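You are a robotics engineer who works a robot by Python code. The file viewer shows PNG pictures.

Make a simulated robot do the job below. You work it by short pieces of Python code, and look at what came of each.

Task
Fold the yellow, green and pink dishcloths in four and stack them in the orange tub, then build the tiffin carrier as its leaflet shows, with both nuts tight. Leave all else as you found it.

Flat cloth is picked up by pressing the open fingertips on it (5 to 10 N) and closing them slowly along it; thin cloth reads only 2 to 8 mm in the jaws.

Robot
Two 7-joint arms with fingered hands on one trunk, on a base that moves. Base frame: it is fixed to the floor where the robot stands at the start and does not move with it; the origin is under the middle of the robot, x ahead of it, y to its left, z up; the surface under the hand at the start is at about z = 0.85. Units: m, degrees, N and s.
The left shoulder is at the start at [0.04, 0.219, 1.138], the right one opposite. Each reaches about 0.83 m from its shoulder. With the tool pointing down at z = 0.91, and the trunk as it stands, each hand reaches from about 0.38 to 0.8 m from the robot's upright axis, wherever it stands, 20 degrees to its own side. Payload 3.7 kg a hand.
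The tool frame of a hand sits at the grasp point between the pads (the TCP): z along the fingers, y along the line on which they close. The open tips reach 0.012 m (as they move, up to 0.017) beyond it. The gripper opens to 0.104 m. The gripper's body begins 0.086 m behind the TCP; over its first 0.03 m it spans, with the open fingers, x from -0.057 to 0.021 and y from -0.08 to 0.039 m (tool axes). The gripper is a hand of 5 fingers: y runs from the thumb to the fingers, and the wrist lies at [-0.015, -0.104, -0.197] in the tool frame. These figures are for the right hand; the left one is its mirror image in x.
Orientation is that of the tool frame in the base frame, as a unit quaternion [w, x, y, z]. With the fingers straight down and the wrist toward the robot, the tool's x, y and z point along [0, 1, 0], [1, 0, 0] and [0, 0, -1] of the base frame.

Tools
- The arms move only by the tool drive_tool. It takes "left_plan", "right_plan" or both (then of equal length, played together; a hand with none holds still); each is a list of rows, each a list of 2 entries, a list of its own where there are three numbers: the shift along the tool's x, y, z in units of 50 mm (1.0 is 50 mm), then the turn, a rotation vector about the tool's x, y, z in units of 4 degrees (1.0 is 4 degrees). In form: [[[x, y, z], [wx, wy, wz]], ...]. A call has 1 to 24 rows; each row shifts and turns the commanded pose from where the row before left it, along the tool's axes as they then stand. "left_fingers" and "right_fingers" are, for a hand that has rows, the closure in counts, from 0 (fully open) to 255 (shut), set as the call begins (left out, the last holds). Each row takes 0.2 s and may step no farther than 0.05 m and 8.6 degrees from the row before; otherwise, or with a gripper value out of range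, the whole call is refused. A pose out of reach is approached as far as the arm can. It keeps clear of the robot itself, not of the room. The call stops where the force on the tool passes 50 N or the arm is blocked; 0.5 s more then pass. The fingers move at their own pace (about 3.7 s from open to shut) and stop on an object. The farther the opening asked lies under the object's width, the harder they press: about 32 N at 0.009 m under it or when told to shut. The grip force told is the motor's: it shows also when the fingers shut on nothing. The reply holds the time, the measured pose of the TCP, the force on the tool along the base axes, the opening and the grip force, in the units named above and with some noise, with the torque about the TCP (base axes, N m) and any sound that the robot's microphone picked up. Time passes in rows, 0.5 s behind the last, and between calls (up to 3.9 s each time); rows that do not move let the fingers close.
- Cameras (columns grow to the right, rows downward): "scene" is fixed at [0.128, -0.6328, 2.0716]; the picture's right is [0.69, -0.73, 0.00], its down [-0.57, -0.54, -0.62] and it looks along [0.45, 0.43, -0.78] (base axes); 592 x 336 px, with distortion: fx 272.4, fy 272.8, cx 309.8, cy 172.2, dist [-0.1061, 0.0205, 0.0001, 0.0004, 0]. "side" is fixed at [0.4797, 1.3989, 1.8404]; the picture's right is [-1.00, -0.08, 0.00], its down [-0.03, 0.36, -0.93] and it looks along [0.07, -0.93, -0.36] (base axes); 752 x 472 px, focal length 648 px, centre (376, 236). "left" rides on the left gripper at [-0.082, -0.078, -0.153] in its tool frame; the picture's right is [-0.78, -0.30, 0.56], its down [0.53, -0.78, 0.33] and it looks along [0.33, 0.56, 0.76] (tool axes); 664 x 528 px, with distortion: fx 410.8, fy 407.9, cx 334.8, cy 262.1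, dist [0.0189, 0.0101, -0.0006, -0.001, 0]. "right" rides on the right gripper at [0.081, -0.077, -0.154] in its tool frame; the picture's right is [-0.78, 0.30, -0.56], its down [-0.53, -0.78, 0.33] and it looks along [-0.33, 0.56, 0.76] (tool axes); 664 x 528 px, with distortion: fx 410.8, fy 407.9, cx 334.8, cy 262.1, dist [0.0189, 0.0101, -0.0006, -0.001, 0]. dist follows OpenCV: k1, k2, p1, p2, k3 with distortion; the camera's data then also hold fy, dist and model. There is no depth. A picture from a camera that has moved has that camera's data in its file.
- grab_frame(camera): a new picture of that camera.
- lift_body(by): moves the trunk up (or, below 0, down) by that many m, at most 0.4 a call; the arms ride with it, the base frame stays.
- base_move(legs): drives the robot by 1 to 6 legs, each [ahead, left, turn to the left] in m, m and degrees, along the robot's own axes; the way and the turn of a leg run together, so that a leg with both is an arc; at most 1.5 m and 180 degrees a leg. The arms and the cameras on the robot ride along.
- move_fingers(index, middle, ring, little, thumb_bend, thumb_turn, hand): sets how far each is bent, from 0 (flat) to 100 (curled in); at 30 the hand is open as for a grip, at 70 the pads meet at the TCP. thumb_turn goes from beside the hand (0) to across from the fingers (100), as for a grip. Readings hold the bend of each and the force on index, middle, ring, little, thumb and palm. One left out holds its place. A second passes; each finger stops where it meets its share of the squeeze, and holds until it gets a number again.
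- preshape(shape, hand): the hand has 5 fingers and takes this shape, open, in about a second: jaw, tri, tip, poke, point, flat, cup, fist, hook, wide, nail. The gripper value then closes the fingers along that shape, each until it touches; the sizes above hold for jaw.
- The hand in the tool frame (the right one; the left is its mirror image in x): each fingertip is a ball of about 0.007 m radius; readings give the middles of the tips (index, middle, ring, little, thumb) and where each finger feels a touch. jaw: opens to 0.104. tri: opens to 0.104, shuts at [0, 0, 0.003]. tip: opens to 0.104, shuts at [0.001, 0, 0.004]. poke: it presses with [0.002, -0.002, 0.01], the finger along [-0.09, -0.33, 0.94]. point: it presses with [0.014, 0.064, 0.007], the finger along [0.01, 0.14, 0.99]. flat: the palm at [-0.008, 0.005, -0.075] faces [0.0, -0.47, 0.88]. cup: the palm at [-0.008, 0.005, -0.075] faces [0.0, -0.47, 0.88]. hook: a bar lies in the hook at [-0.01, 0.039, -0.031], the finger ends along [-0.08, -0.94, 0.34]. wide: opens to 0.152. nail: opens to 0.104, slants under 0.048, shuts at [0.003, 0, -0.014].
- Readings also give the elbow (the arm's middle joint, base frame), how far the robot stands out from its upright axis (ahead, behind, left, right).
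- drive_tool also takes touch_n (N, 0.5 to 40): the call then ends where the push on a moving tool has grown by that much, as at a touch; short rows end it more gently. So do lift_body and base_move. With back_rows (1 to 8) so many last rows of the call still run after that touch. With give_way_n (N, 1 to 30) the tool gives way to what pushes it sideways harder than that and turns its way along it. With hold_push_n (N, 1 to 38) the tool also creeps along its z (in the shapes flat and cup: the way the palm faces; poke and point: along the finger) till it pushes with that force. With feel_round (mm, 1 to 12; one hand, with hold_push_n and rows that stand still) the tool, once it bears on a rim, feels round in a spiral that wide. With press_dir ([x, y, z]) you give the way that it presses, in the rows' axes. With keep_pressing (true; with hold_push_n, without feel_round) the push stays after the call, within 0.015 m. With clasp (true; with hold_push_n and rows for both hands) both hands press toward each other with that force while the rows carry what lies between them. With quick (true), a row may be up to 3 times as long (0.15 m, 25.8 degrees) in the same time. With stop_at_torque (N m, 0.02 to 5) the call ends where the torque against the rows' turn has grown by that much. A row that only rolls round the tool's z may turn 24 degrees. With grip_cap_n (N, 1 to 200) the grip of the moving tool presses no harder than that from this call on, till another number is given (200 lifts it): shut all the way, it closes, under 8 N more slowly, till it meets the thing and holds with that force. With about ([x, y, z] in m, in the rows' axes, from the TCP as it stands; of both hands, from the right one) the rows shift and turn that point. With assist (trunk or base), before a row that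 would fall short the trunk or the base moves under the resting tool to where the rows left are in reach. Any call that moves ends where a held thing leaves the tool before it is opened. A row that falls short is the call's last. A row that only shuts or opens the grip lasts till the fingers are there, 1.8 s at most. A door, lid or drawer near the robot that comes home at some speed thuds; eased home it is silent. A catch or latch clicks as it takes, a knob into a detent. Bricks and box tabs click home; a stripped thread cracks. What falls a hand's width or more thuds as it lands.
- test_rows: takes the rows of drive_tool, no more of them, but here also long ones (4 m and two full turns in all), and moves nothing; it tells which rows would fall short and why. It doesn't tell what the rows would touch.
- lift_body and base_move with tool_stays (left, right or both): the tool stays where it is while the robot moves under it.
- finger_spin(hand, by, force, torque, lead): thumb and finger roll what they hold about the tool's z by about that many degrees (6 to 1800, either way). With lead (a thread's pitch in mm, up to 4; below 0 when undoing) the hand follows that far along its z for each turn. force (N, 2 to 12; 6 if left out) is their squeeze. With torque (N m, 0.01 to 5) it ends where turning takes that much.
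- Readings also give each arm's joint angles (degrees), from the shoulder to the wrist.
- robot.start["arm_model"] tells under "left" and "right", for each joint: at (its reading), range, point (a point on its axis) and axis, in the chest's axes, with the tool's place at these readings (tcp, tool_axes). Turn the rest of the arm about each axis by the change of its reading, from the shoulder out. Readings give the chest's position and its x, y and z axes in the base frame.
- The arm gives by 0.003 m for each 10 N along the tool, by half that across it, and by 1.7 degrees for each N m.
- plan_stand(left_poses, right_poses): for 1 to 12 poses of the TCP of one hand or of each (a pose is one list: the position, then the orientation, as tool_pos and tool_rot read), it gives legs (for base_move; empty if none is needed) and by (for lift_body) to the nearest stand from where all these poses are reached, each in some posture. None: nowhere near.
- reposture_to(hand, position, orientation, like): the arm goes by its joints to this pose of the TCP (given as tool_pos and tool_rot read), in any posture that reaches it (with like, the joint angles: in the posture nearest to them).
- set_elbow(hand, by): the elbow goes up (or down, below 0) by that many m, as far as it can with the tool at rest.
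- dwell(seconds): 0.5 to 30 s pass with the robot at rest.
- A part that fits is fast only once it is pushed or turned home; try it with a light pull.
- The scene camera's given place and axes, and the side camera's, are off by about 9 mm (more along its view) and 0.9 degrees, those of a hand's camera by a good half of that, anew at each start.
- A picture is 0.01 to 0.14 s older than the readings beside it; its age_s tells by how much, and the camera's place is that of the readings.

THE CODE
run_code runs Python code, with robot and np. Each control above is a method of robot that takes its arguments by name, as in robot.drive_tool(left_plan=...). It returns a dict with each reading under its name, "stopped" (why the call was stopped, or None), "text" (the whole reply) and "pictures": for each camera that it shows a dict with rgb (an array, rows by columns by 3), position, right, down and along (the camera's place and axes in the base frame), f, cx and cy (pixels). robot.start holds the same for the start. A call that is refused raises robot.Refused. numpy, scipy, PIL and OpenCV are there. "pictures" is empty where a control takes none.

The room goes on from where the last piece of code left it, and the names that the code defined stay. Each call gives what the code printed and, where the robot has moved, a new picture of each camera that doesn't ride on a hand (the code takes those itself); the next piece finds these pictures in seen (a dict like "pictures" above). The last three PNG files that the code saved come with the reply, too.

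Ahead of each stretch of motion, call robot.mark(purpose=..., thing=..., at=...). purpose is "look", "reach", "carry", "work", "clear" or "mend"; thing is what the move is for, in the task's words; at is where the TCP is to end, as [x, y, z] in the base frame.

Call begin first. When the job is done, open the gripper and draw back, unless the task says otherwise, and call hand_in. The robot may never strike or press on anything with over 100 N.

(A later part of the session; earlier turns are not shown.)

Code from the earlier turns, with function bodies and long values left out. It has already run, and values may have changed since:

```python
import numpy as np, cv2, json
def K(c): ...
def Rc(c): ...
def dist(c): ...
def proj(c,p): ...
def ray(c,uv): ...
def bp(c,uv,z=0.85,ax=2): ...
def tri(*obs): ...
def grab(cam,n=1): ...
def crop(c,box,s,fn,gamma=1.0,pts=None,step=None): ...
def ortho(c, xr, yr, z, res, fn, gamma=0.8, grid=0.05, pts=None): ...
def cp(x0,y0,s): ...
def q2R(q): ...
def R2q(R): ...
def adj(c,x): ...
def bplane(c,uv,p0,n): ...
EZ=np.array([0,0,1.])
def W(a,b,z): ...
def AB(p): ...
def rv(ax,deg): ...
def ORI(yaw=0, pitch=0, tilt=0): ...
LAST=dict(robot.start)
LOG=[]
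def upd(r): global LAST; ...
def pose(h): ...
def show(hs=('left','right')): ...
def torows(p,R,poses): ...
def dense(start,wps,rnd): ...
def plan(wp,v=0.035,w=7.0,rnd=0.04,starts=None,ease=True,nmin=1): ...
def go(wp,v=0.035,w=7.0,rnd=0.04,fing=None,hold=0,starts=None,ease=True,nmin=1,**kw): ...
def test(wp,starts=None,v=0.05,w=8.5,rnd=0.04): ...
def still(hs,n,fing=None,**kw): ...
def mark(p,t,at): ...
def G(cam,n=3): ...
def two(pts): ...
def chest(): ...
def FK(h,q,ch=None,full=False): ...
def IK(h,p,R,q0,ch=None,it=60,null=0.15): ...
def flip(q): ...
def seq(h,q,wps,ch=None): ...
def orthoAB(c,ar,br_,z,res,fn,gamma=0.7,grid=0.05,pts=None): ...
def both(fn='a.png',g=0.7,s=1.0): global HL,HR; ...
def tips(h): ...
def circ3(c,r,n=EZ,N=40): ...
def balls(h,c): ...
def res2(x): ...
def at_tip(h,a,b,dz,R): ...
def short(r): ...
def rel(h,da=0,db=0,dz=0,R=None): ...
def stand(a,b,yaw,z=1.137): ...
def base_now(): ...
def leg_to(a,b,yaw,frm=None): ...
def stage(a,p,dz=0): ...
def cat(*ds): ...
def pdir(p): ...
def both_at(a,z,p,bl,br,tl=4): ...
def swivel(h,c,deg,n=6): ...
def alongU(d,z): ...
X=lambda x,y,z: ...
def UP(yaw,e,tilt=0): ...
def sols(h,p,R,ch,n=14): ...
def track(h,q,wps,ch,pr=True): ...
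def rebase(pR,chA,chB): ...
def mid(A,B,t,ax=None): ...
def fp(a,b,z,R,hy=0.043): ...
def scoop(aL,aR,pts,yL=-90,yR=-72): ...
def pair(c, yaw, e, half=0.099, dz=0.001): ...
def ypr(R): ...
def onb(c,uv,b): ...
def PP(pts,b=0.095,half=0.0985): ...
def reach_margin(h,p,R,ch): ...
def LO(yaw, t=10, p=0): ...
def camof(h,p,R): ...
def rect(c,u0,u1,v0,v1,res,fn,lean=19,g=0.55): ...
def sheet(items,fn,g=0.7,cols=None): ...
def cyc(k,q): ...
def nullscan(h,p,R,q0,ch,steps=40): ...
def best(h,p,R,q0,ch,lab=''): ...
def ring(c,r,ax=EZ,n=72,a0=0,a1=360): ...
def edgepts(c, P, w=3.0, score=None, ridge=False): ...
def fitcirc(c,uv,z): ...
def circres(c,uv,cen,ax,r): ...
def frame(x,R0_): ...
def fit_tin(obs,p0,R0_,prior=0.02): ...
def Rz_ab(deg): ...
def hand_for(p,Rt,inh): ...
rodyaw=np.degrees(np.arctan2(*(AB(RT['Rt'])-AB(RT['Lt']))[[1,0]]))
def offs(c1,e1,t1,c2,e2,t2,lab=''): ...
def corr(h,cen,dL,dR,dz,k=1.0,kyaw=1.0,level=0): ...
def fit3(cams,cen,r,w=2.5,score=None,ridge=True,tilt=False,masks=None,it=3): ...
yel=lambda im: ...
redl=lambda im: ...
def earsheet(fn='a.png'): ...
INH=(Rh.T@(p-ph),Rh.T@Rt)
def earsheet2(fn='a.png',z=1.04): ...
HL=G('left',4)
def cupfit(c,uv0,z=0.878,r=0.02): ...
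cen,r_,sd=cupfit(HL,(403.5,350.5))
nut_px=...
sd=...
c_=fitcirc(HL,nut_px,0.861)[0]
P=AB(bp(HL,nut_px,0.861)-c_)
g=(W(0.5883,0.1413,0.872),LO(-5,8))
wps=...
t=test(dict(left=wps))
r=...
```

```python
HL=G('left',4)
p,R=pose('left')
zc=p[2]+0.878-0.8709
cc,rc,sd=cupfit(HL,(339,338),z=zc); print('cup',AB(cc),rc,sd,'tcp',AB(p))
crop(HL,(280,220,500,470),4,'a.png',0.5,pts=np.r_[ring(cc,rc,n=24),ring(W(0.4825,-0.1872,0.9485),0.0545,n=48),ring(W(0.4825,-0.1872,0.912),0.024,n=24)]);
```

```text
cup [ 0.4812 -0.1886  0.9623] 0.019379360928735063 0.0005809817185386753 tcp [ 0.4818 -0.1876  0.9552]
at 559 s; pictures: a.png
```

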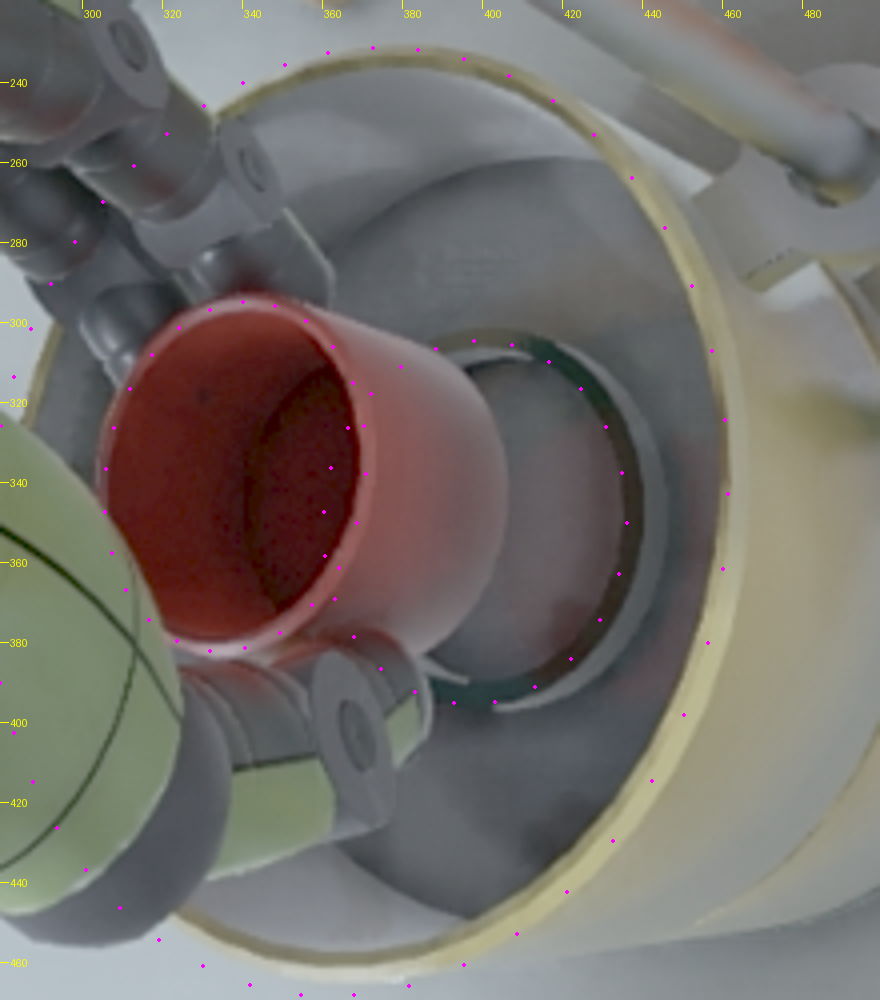

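```python
yl=lambda im:(im[...,0]+im[...,1])/2-im[...,2]
def rimfit(c,cen,r=0.0533,keep=None):
    for k in range(3):
        P=ring(cen,r,n=90); uv=edgepts(c,P,6.0 if k==0 else 4.0,score=yl,ridge=True)
        if keep is not None: uv=uv[keep(uv)]
        cen,r,sd=fitcirc(c,uv,cen[2])
    return cen,r,sd,uv
keep=lambda uv:((uv[:,0]>338)&(uv[:,1]<260))|((uv[:,0]>330)&(uv[:,1]>445))
pts=np.array([(334,248),(360,236),(380,233),(400,236),(420,247),(440,266.5),(455,296),(462,330),(461,365),(450.5,400),(434,427),(415,445),(390,458),(365,461),(340,456.5),(324,447),(287,322),(293,305)])
for z in (0.946,0.9485,0.951): 
    c_,rr,sd=fitcirc(HL,pts,z); print(z,AB(c_),rr,sd)
rp=np.array([(392,304.5),(402,303.5),(415,307),(427,317),(435,331),(438,346),(435,364),(427,379),(414,390),(400,393.5),(390,392.5)])
for z in (0.908,0.911,0.914): 
    c_,rr,sd=fitcirc(HL,rp,z); print(z,AB(c_),rr,sd)
cp=np.array([(340,293.5),(356,299),(367,315),(371,335),(368,354),(360,368),(348,379),(334,382.5),(324,379.5),(305,338),(308,322),(317,308),(328,297.5)])
for z in (zc-0.002,zc,zc+0.002): 
    c_,rr,sd=fitcirc(HL,cp,z); print(z,AB(c_),rr,sd)
```

```text
0.946 [ 0.4829 -0.1887  0.946 ] 0.05293005254363352 0.0002952836168611911
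0.9485 [ 0.4817 -0.1903  0.9485] 0.052073502851315005 0.0002905046707511132
0.951 [ 0.4804 -0.1919  0.951 ] 0.051216965425608676 0.0002857257550430346
0.908 [ 0.4844 -0.1863  0.908 ] 0.02432318078134453 0.00012777676364696423
0.911 [ 0.4832 -0.1879  0.911 ] 0.023944320203267012 0.0001257850058075556
0.914 [ 0.4819 -0.1895  0.914 ] 0.023565458024514256 0.00012379332695720176
0.9603000000000002 [ 0.4827 -0.187   0.9603] 0.019980280922612594 0.00023803679898448557
0.9623000000000002 [ 0.4816 -0.1885  0.9623] 0.019695318616470513 0.00023463640256651423
0.9643000000000002 [ 0.4805 -0.1899  0.9643] 0.01941035721095256 0.00023123614481399427
at 559 s; pictures: none, as the robot has not moved
```

```python
R=LO(0,8)
r=go(dict(left=[(W(0.4843,-0.1865,0.945),R),(W(0.4843,-0.1865,0.92),R)]),v=0.004,rnd=0.002,touch_n=2.5)
show('left')
HL=G('left',4)
crop(HL,(250,220,470,470),4,'a.png',0.5);
```

```text
STOP stopped in row 9 (left hand): the force on the tool changed by as much as was asked; the commanded pose now lies on the row's line, as far along as the tool got
t 561.1 stopped: stopped in row 9 (left hand): the force on the tool changed by as much as was asked; the commanded pose now lies on the row's line, as far along as the tool got base [0.0235, 0.0111, -63.8] chest z 1.2285
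  left xyz [ 0.4474 -0.262   0.9282] abz [ 0.4839 -0.1863  0.9282] F [-0.3, -0.2, 0.5] T [0.02, 0.03, -0.01] open 0.0338 grip 8.1 ff [4.0, 3.5, 0.0, 0.1, 7.2, 0.1] 
     q [95.4, 42.7, -117.2, 115.8, 58.7, -96.5, 128.9] elbow [0.525, -0.057, 1.2431]
at 561 s; pictures: scene, side, a.png
```

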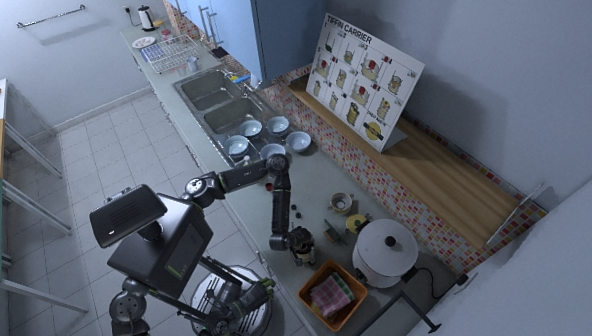

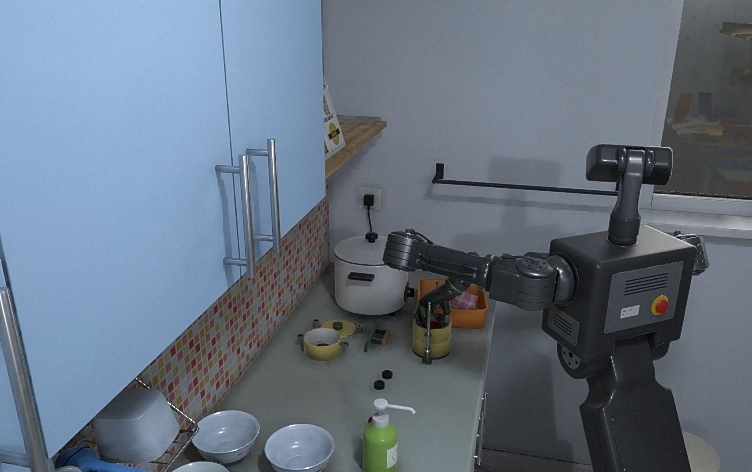

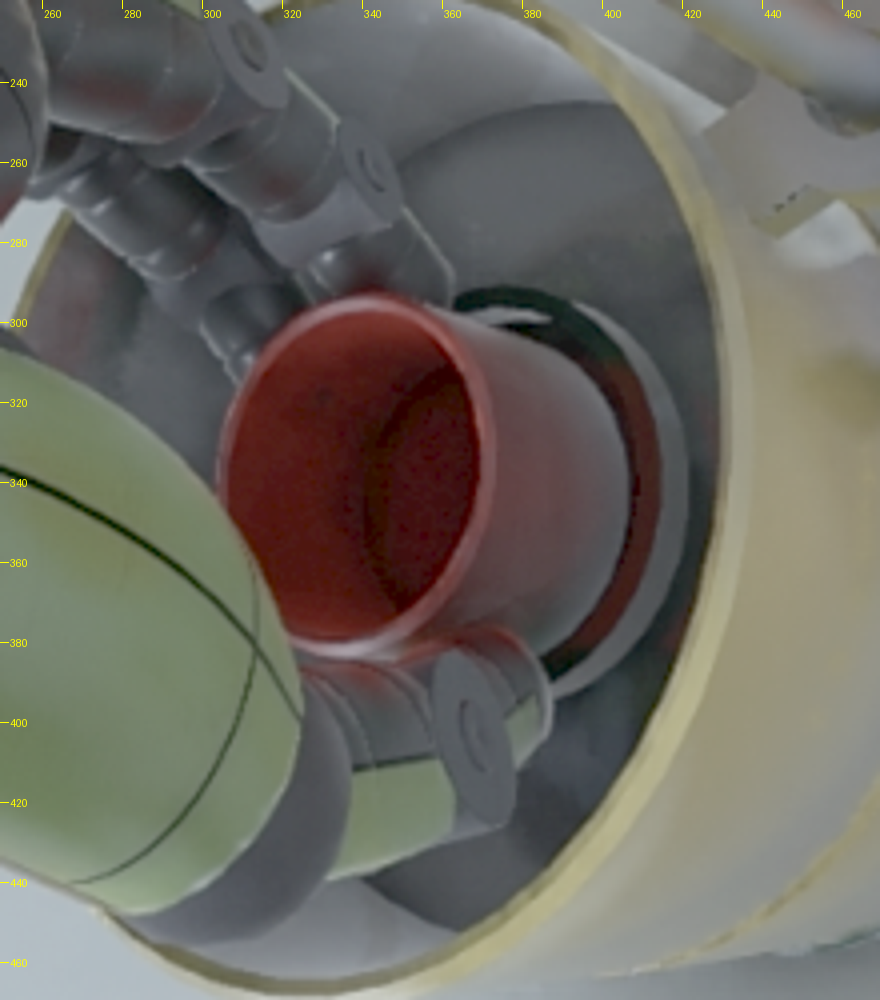

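```python
p,R=pose('left')
wps=[(p+EZ*0.055,R),(W(0.60,-0.187,0.995),LO(-5,8)),(W(0.70,-0.15,0.985),LO(-50,10)),(W(0.785,-0.1105,0.958),LO(-88,10))]
q=track('left',LAST['left_joint angles'],wps+[(W(0.785,-0.1105,0.884),LO(-88,10))],chest())
t=test(dict(left=wps+[(W(0.785,-0.1105,0.884),LO(-88,10))]))
```

```text
left [ 0.48 -0.19  0.98] [ 101.   44. -113.  118.   65. -101.  125.] err 0.000 step 3 elb [0.53 0.04 1.27] wr [ 0.38 -0.2   1.18]
  left [ 0.6  -0.19  1.  ] [ 103.   54. -114.  104.   59.  -89.  100.] err 0.000 step 9 elb [0.54 0.09 1.27] wr [ 0.49 -0.19  1.19]
  left [ 0.7  -0.15  0.98] [ 100.   72. -112.   95.   62.  -51.   36.] err 0.000 step 14 elb [0.53 0.19 1.24] wr [ 0.62 -0.08  1.18]
  left [ 0.78 -0.11  0.96] [ 85.  68. -98.  56. 123. -48. -63.] err 0.000 step 22 elb [0.53 0.17 1.21] wr [ 0.76 -0.01  1.15]
  left [ 0.78 -0.11  0.88] [ 72.  64. -94.  49. 130. -43. -72.] err 0.000 step 6 elb [0.53 0.15 1.18] wr [ 0.76 -0.01  1.08]
every row is in reach
left fingertips at the last pose, as now bent (base frame): [[0.746, -0.259, 0.879], [0.764, -0.259, 0.882], [0.771, -0.234, 0.954], [0.782, -0.234, 0.961], [0.761, -0.21, 0.881]]
at 561 s; pictures: scene, side
```

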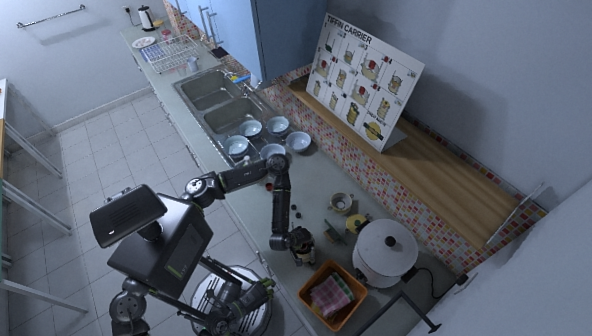

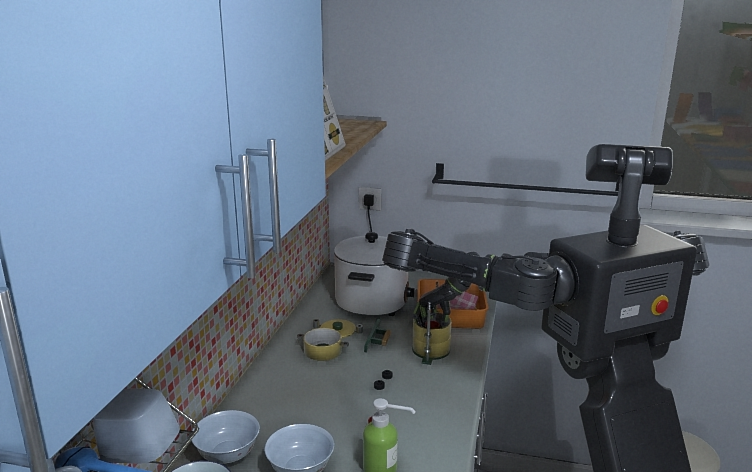

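```python
mark('clear','second cup',wps[0][0])
still('left',3,dict(left=158)); print(LAST['left_opening'],LAST['left_finger forces'])
r=go(dict(left=wps[:1]),v=0.02); show('left')
HL=G('left',4)
crop(HL,(280,220,520,470),4,'a.png',0.5);
```

```text
0.038 [0.0, 0.8, 0.1, 0.1, 0.1, 0.1]
t 563.5 stopped: None base [0.0235, 0.0111, -63.8] chest z 1.2285
  left xyz [ 0.4478 -0.2619  0.983 ] abz [ 0.4842 -0.1861  0.983 ] F [0.1, 0.5, 0.4] T [-0.05, 0.04, -0.05] open 0.039 grip 0.2 ff [0.1, 0.0, 0.0, 0.1, 0.1, 0.1] 
     q [101.0, 44.8, -112.8, 118.5, 64.4, -101.2, 125.0] elbow [0.5279, -0.0441, 1.2672]
at 563 s; pictures: scene, side, a.png
```

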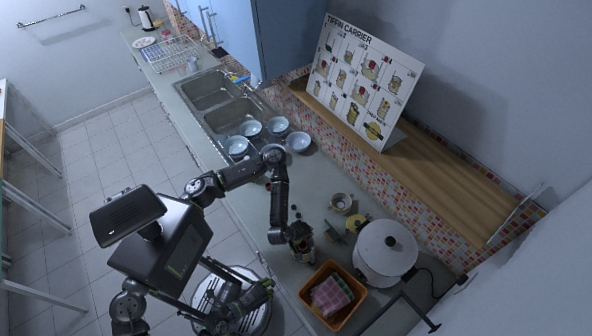

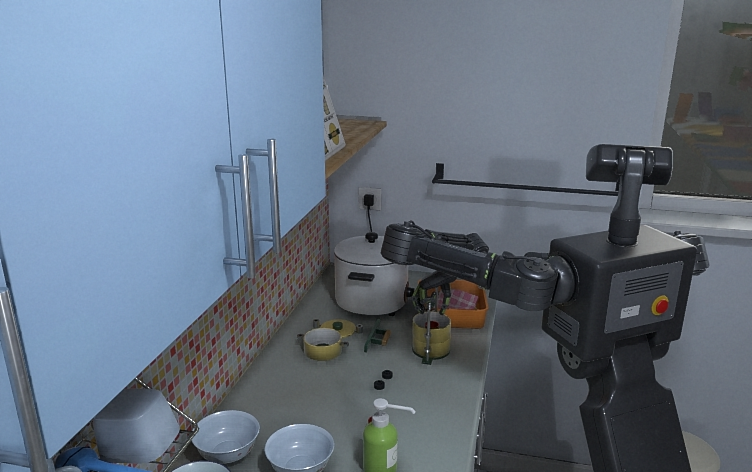

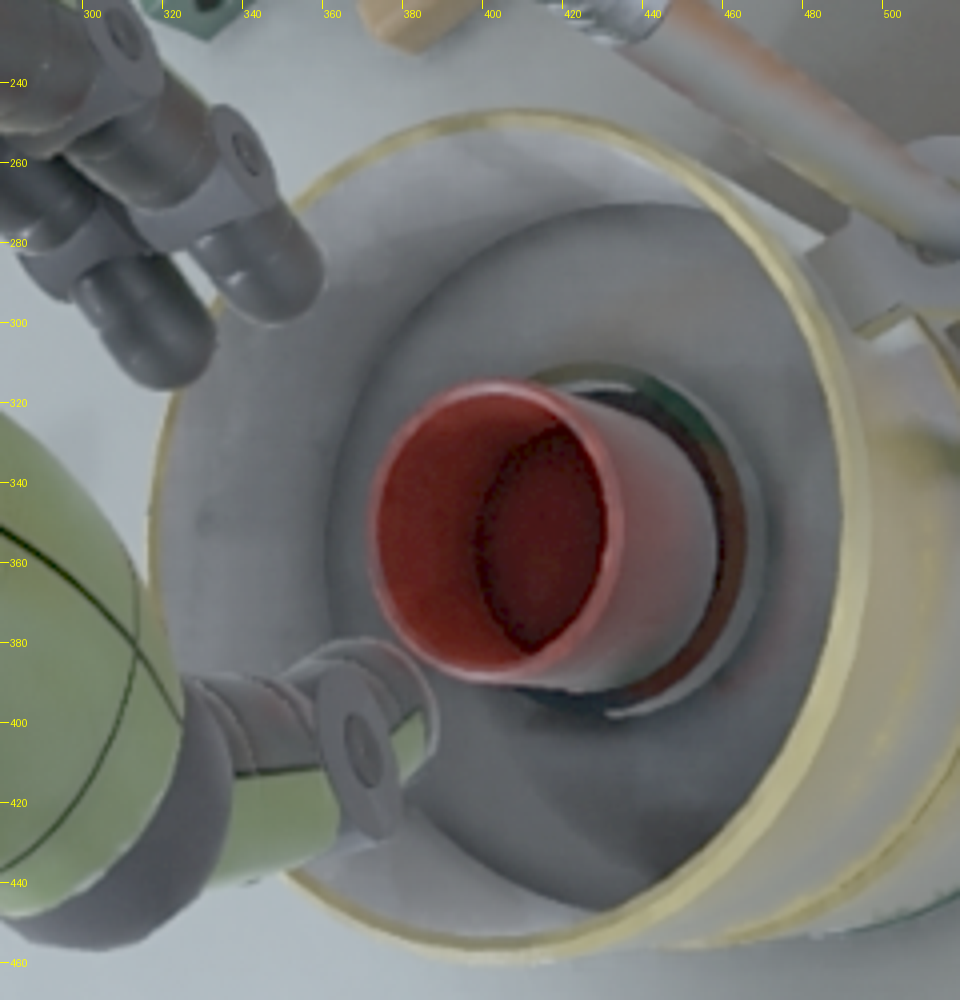

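```python
for z in (0.930,0.933,0.936,0.939):
    cc,rc,sd=cupfit(HL,(403.5,352),z=z); print('cup',AB(cc),round(rc,5),sd)
rp=np.array([(415,313.5),(427,311.5),(440,314.5),(452,323),(460,336),(463.5,352),(461,370),(453,384),(441,393.5),(428,397),(415,395.5)])
for z in (0.905,0.908,0.911,0.914): 
    c_,rr,sd=fitcirc(HL,rp,z); print(z,AB(c_),rr,sd)
c0=bp(HL,(405,353),0.946)[0]
for z in (0.943,0.946,0.949):
    c0[2]=z; c_,rr,sd,uv=rimfit(HL,bp(HL,(405,353),z)[0],keep=lambda uv:((uv[:,0]>360)&(uv[:,0]<470))|((uv[:,0]<325)&(uv[:,1]>325)&(uv[:,1]<360))); print('rim',AB(c_),rr,sd)
HR=G('right',3);D=G('side',4)
sheet([(HR,(185,205),60,6),(D,(432,325),25,14)],'a.png',cols=2)
```

```text
cup [ 0.4852 -0.1834  0.93  ] 0.01967 0.00016256249647109516
cup [ 0.484 -0.185  0.933] 0.01938 0.0001674243167753377
cup [ 0.4829 -0.1865  0.936 ] 0.01909 0.00015962219098853426
cup [ 0.4817 -0.1881  0.939 ] 0.01879 0.0001586615381443491
0.905 [ 0.4868 -0.1839  0.905 ] 0.025287528794075562 8.81876669871062e-05
0.908 [ 0.4858 -0.1853  0.908 ] 0.02494955281280594 8.700819179106306e-05
0.911 [ 0.4847 -0.1867  0.911 ] 0.02461157692327942 8.582875378357555e-05
0.914 [ 0.4837 -0.188   0.914 ] 0.02427359813563582 8.464936583002163e-05
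rim [ 0.4857 -0.1862  0.943 ] 0.0538552963467784 0.00021887570349604172
rim [ 0.4844 -0.1878  0.946 ] 0.052988442528470674 0.00021338818422727277
rim [ 0.4832 -0.1894  0.949 ] 0.05210839218834176 0.0002012652495846702
at 563 s; pictures: _x.png, a.png
```

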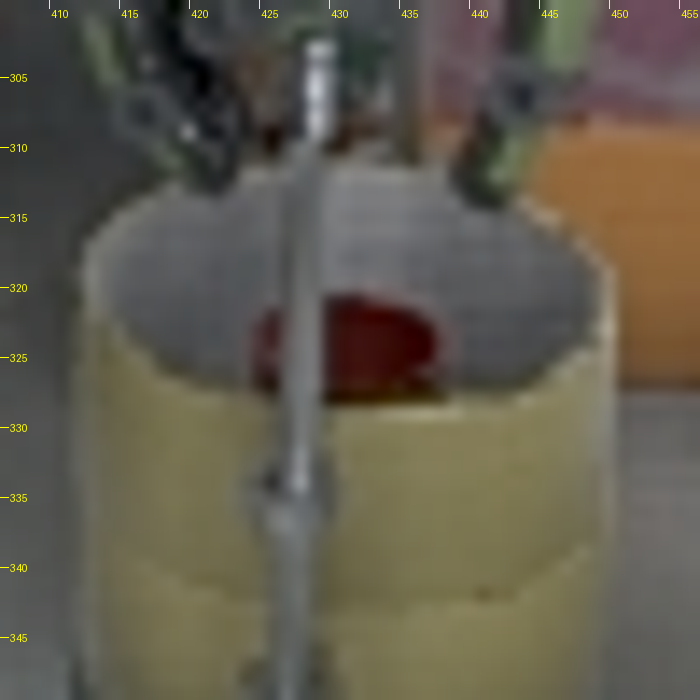

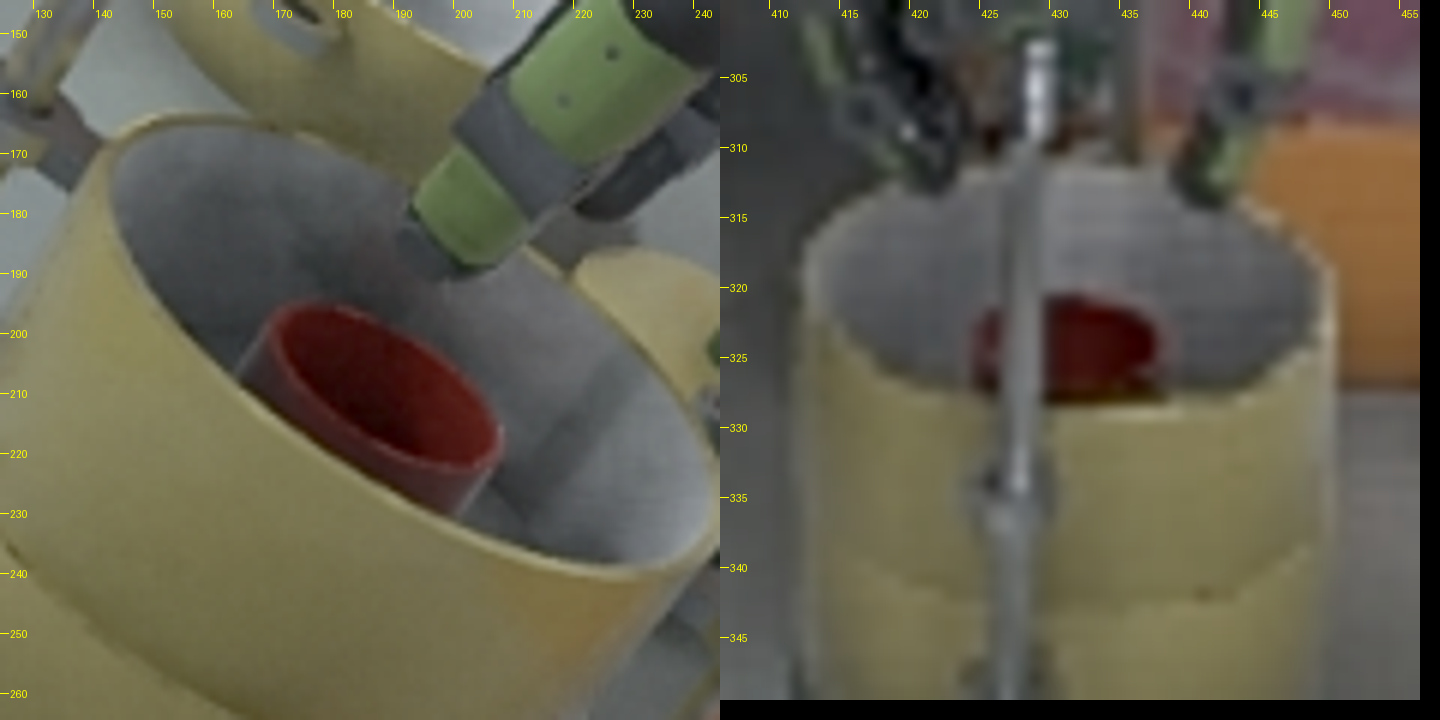

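```python
red=lambda im:im[...,0]*1.0-0.3*im[...,2]
c1,r1,ax,res=fit3([HL,HR],W(0.484,-0.185,0.933),0.0194,w=[2.5,2.0],score=red,ridge=True,tilt=True); print(AB(c1),r1,AB(ax),res)
c2,r2,ax2,res=fit3([HL,HR],W(0.4844,-0.1878,0.946),0.053,w=[3,2.5],score=lambda im:(im[...,0]+im[...,1])/2-0.7*im[...,2],ridge=True,tilt=False,masks=[lambda uv:((uv[:,0]>360)&(uv[:,0]<470))|((uv[:,0]<325)&(uv[:,1]>325)&(uv[:,1]<360)),lambda uv:(uv[:,1]>185)|(uv[:,0]<165)]); print(AB(c2),r2,res)
sheet([(HR,(190,205),60,6,np.r_[ring(c1,r1,ax,24),ring(c2,r2,n=48)]),(HL,(405,353),120,3,np.r_[ring(c1,r1,ax,24),ring(c2,r2,n=48),ring(c1-ax*0.028,0.0205,ax,24)])],'a.png',cols=2)
```

```text
[ 0.4852 -0.1836  0.9299] 0.01969259132464383 [ 0.0186 -0.0124  0.9997] 0.37257835773282294
[ 0.486  -0.1856  0.9411] 0.054529726756730804 0.7868740351803691
at 563 s; pictures: _x.png, a.png
```

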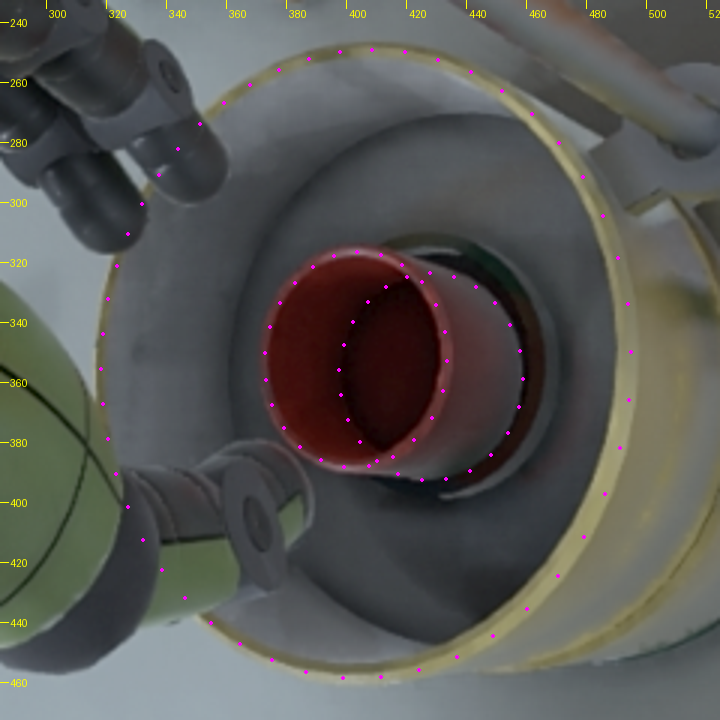

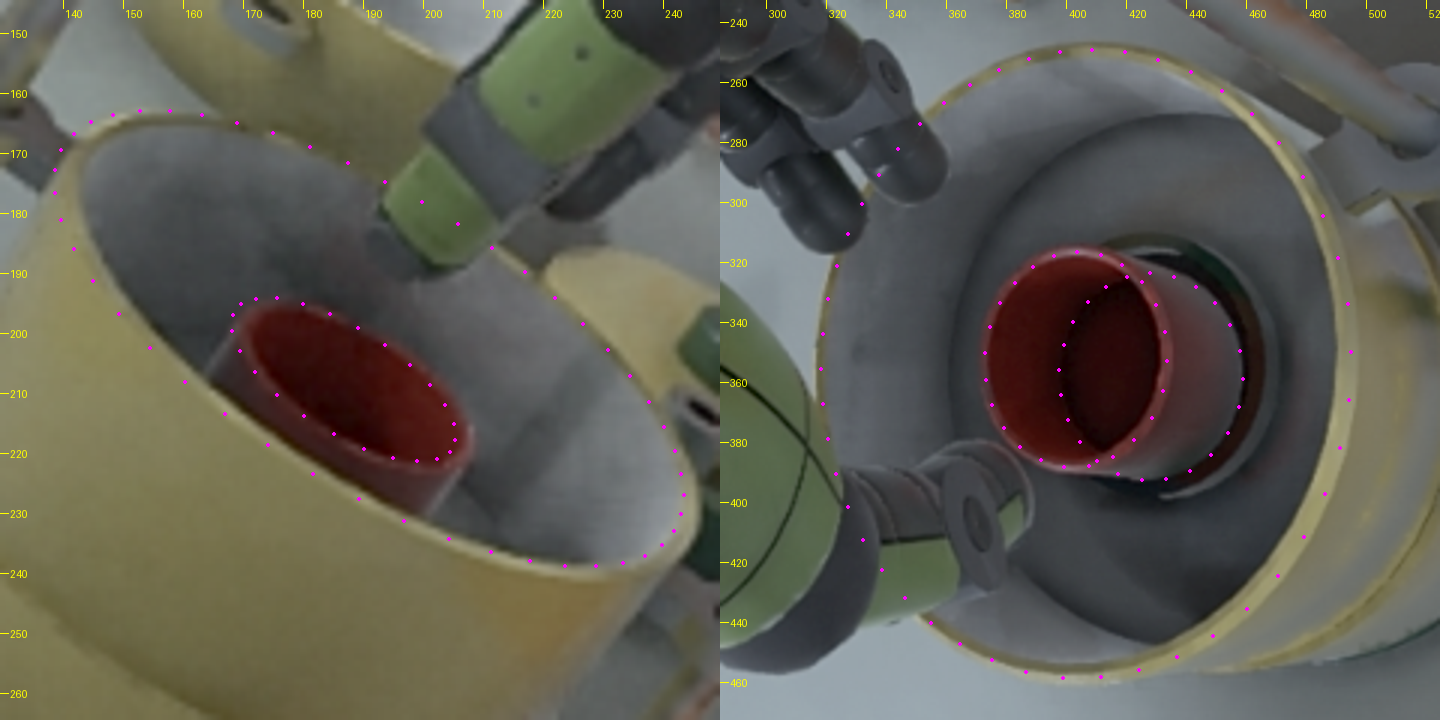

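```python
mark('reach','third tin',W(0.785,-0.1105,0.884))
r=go(dict(left=wps[1:]),v=0.035,rnd=0.04,fing=dict(left=0)); show('left')
upd(robot.preshape(shape='wide',hand='left'))
both('b.png')
```

```text
t 568.1 stopped: None base [0.0235, 0.0111, -63.8] chest z 1.2284
  left xyz [ 0.7564 -0.2369  0.9585] abz [ 0.7847 -0.1115  0.9585] F [-0.1, 0.3, 0.5] T [0.0, -0.01, 0.0] open 0.0978 grip 0.1 ff [0.0, 0.0, 0.0, 0.0, 0.0, 0.1] 
     q [90.2, 68.4, -106.6, 56.9, 127.0, -46.3, -63.9] elbow [0.5529, 0.0801, 1.224]
at 569 s; pictures: scene, side, b.png
```

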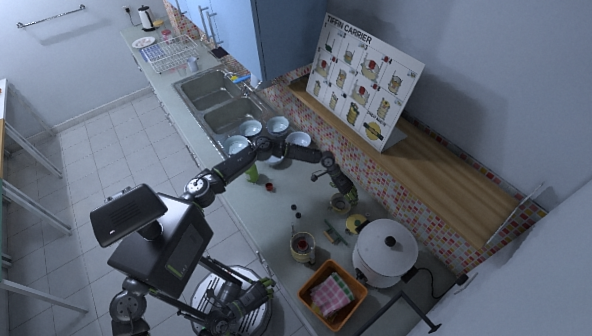

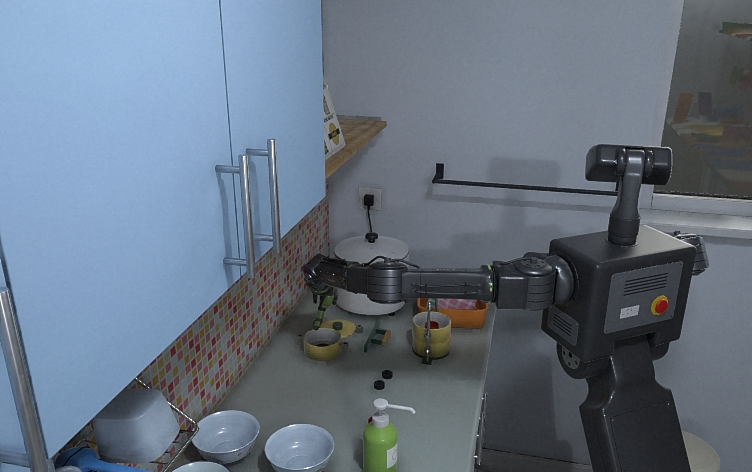

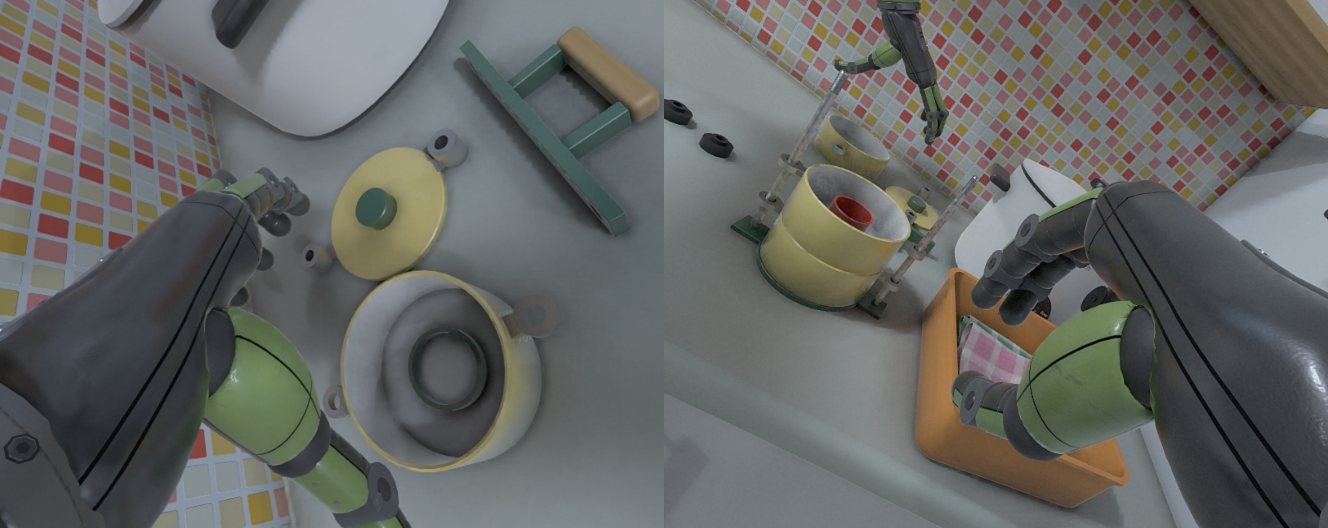

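```python
HL=G('left',5); HLc=HL
sheet([(HL,(335,401),25,10),(HL,(537,316),30,8),(HL,(442,147),28,9),(HL,(314,258),25,10)],'a.png',g=0.6,cols=2)
c_,rr,sd,uv=rimfit(HL,bp(HL,(425,370),0.897)[0]); print('rim',AB(c_),rr,sd)
crop(HL,(430,10,664,250),4,'c.png',0.6);
```

```text
rim [ 0.7909 -0.107   0.897 ] 0.05378015498712866 0.0005710451053427318
at 569 s; pictures: _x.png, a.png, c.png
```

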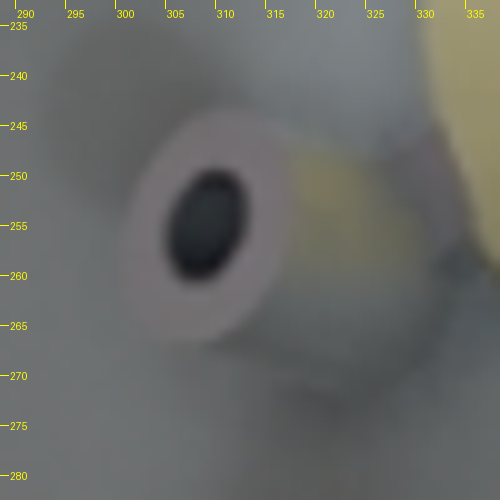

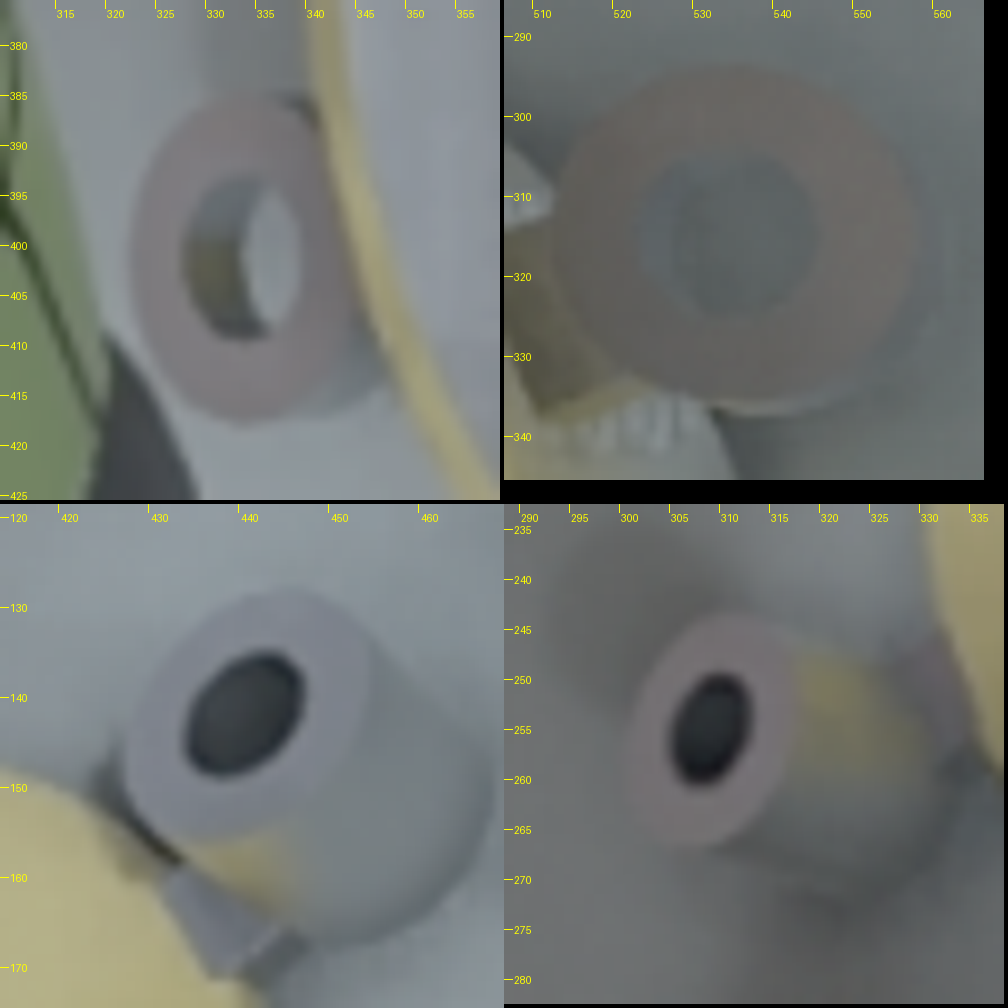

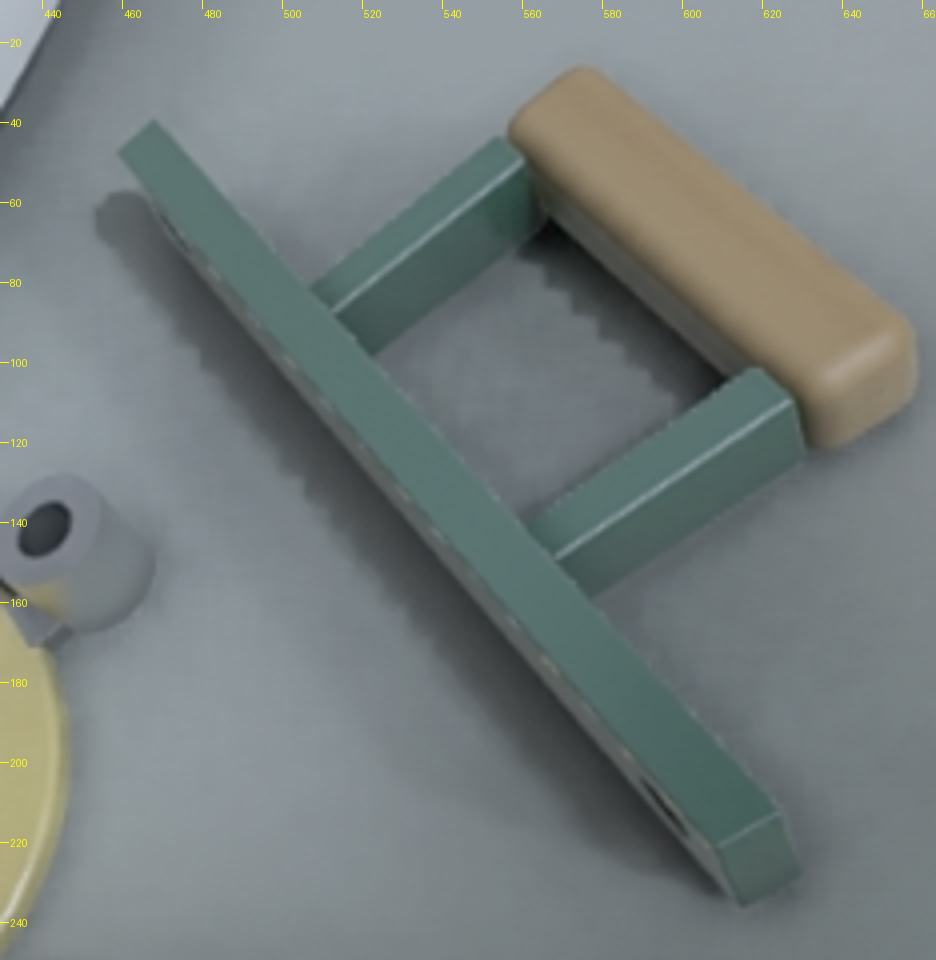

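```python
for z in (0.885,0.887,0.889):
    eF=bp(HL,(333.6,401.2),z)[0]; eN=bp(HL,(534.5,314.7),z)[0]; d=AB(eF-eN); print(z,AB(eF),AB(eN),AB((eF+eN)/2),np.linalg.norm(d),np.degrees(np.arctan2(d[1],d[0])))
for z in (0.866,0.868,0.870,0.872):
    eF=bp(HL,(309.2,255),z)[0]; eN=bp(HL,(440.7,141.8),z)[0]; d=AB(eF-eN); print('lid',z,AB(eF),AB(eN),AB((eF+eN)/2),np.linalg.norm(d),np.degrees(np.arctan2(d[1],d[0])))
print(INH, rodyaw)
```

```text
0.885 [ 0.8655 -0.1157  0.885 ] [ 0.7228 -0.103   0.885 ] [ 0.7941 -0.1094  0.885 ] 0.14330232873555093 -5.087096405866943
0.887 [ 0.8638 -0.115   0.887 ] [ 0.7223 -0.1025  0.887 ] [ 0.7931 -0.1088  0.887 ] 0.14197398034870154 -5.087096405866927
0.889 [ 0.862  -0.1144  0.889 ] [ 0.7219 -0.1019  0.889 ] [ 0.792  -0.1081  0.889 ] 0.1406456319618522 -5.0870964058669434
lid 0.866 [ 0.8641 -0.248   0.866 ] [ 0.719  -0.2474  0.866 ] [ 0.7916 -0.2477  0.866 ] 0.14501409644175894 -0.2404340252223919
lid 0.868 [ 0.8625 -0.2463  0.868 ] [ 0.7187 -0.2457  0.868 ] [ 0.7906 -0.246   0.868 ] 0.14377867303906502 -0.24043402522240323
lid 0.87 [ 0.8609 -0.2445  0.87  ] [ 0.7183 -0.2439  0.87  ] [ 0.7896 -0.2442  0.87  ] 0.14254324963637138 -0.24043402522239907
lid 0.872 [ 0.8593 -0.2427  0.872 ] [ 0.718  -0.2422  0.872 ] [ 0.7886 -0.2424  0.872 ] 0.1413078262336777 -0.24043402522239618
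(array([ 0.0092, -0.0009,  0.001 ]), array([[-0.9775, -0.1145,  0.1772],
       [-0.122 ,  0.992 , -0.0318],
       [-0.1721, -0.0527, -0.9837]])) -89.64301158442969
at 569 s; pictures: none, as the robot has not moved
```

```python
LID=dict(c=(0.788,-0.242),ang=-0.24)
g=(W(0.7845,-0.1093,0.884),LO(-88.1,10))
r=go(dict(left=[g]),v=0.012,fing=dict(left=48),touch_n=6); show('left')
if not r['stopped']:
    r=still('left',7,dict(left=255),grip_cap_n=15); show('left'); print(LAST['left_touch'])
both('b.png')
sheet([(HL,(458,281),35,8)],'a.png')
```

```text
t 572.9 stopped: None base [0.0235, 0.0111, -63.8] chest z 1.2292
  left xyz [ 0.7572 -0.2336  0.8835] abz [ 0.785  -0.1082  0.8835] F [0.2, 0.1, 0.3] T [0.03, 0.01, -0.02] open 0.1243 grip 0.1 ff [0.0, 0.0, 0.0, 0.0, 0.0, 0.0] 
     q [77.7, 63.9, -104.1, 49.4, 137.1, -41.0, -74.4] elbow [0.5501, 0.0589, 1.191]
t 575.6 stopped: None base [0.0235, 0.0111, -63.8] chest z 1.2291
  left xyz [ 0.7575 -0.2338  0.8856] abz [ 0.7853 -0.1083  0.8856] F [0.1, 0.7, 4.1] T [-0.13, 0.09, 0.03] open 0.1074 grip 14.4 ff [19.0, 6.6, 1.6, 0.1, 25.6, 0.0] 
     q [77.8, 63.9, -104.1, 49.3, 137.1, -41.2, -74.2] elbow [0.5499, 0.0589, 1.1921]
[[-0.0066, 0.0466, -0.0153], [0.0109, 0.05, 0.0043], [0.0263, 0.045, -0.0001], None, [0.0001, -0.0592, -0.0127]]
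at 576 s; pictures: scene, side, b.png, _x.png, a.png
```

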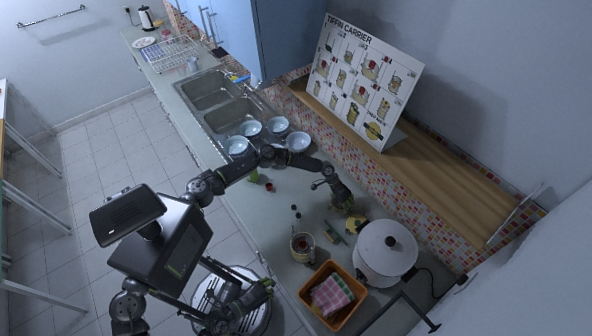

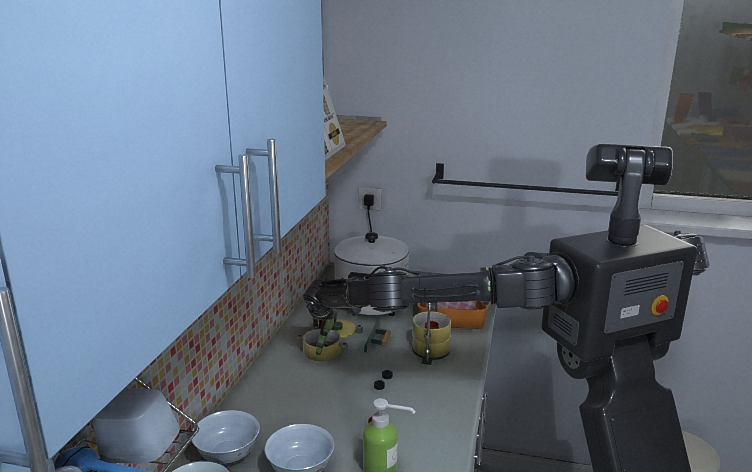

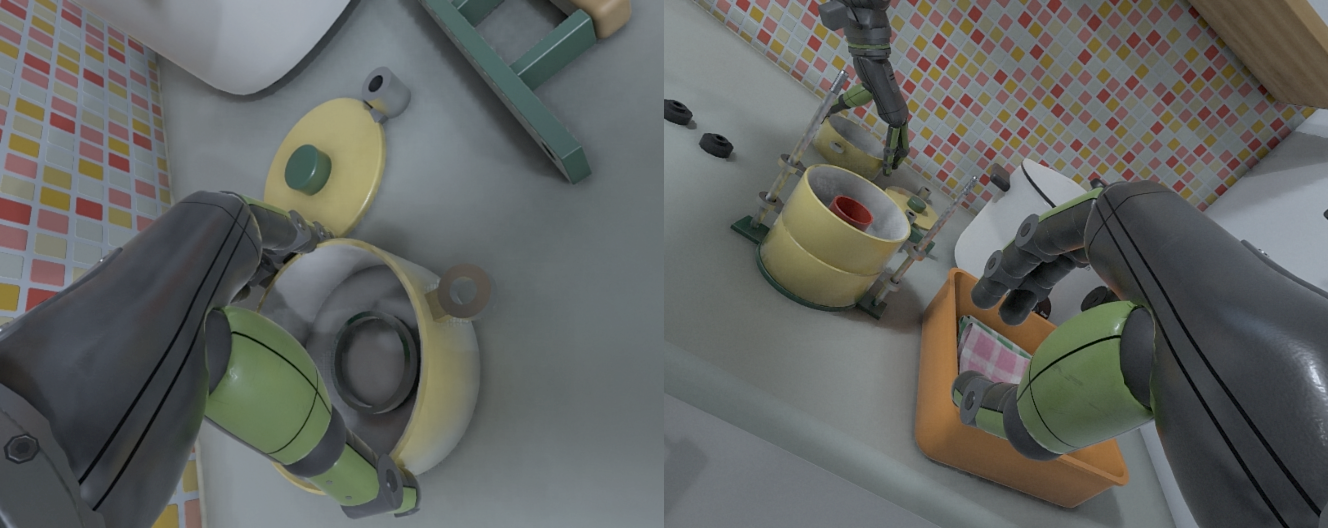

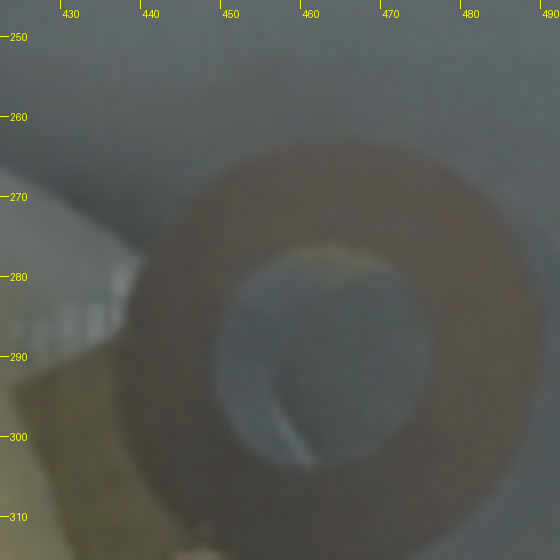

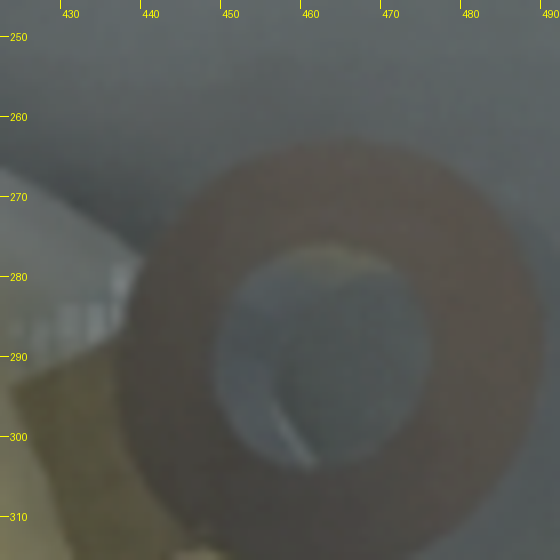

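```python
HLd=G('left',5)
p,R=pose('left')
# hover: reuse the pose that fitted tin 2
x=LOG[[i for i,x in enumerate(LOG) if x['clock']==528.6][-1]]
ph=np.array(x['left_tool_pos']); Rh=q2R(x['left_tool_rot']); ph=ph+W(0.0015,0,0); ph[2]=1.054
wps=[(p+EZ*0.045,R),(W(0.715,-0.15,1.03),LO(-45)),(W(0.60,-0.195,1.08),Rh),(ph+EZ*0.022,Rh),(ph,Rh)]
q=track('left',LAST['left_joint angles'],wps,chest())
t=test(dict(left=wps))
if 'every row' in t['text']:
    mark('carry','third tin',W(0.484,-0.197,0.984))
    r=go(dict(left=wps),v=0.03,w=6.5,rnd=0.03); show('left')
    HL=G('left',3);HR=G('right',3);D=G('side',4); earsheet('a.png'); both('b.png')
```

```text
left [ 0.79 -0.11  0.93] [  84.   67. -103.   54.  129.  -45.  -67.] err 0.000 step 4 elb [0.53 0.16 1.21] wr [ 0.76 -0.01  1.13]
  left [ 0.71 -0.15  1.03] [ 107.   71. -112.   92.   66.  -57.   36.] err 0.000 step 21 elb [0.53 0.19 1.26] wr [ 0.63 -0.09  1.23]
  left [ 0.6  -0.19  1.08] [ 107.   49. -105.   96.   67. -105.  100.] err 0.000 step 12 elb [0.53 0.07 1.29] wr [ 0.5  -0.22  1.28]
  left [ 0.49 -0.2   1.08] [ 108.   42. -103.  112.   77. -113.  122.] err 0.000 step 7 elb [0.52 0.03 1.3 ] wr [ 0.39 -0.22  1.27]
  left [ 0.49 -0.2   1.05] [ 106.   42. -106.  112.   75. -110.  124.] err 0.000 step 2 elb [0.52 0.03 1.29] wr [ 0.39 -0.22  1.25]
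every row is in reach
left fingertips at the last pose, as now bent (base frame): [[0.506, -0.28, 1.048], [0.501, -0.263, 1.049], [0.498, -0.247, 1.055], [0.499, -0.234, 1.074], [0.382, -0.27, 1.053]]
t 580.5 stopped: None base [0.0235, 0.0111, -63.8] chest z 1.2282
  left xyz [ 0.4452 -0.2724  1.0522] abz [ 0.4834 -0.1969  1.0522] F [0.5, 0.0, -0.8] T [-0.01, 0.11, -0.03] open 0.1077 grip 15.4 ff [15.0, 6.1, 1.6, 0.1, 22.2, 0.0] 
     q [115.1, 39.7, -116.7, 113.4, 80.1, -103.1, 125.9] elbow [0.5089, -0.0539, 1.3291]
at 580 s; pictures: scene, side, _x.png, a.png, b.png
```

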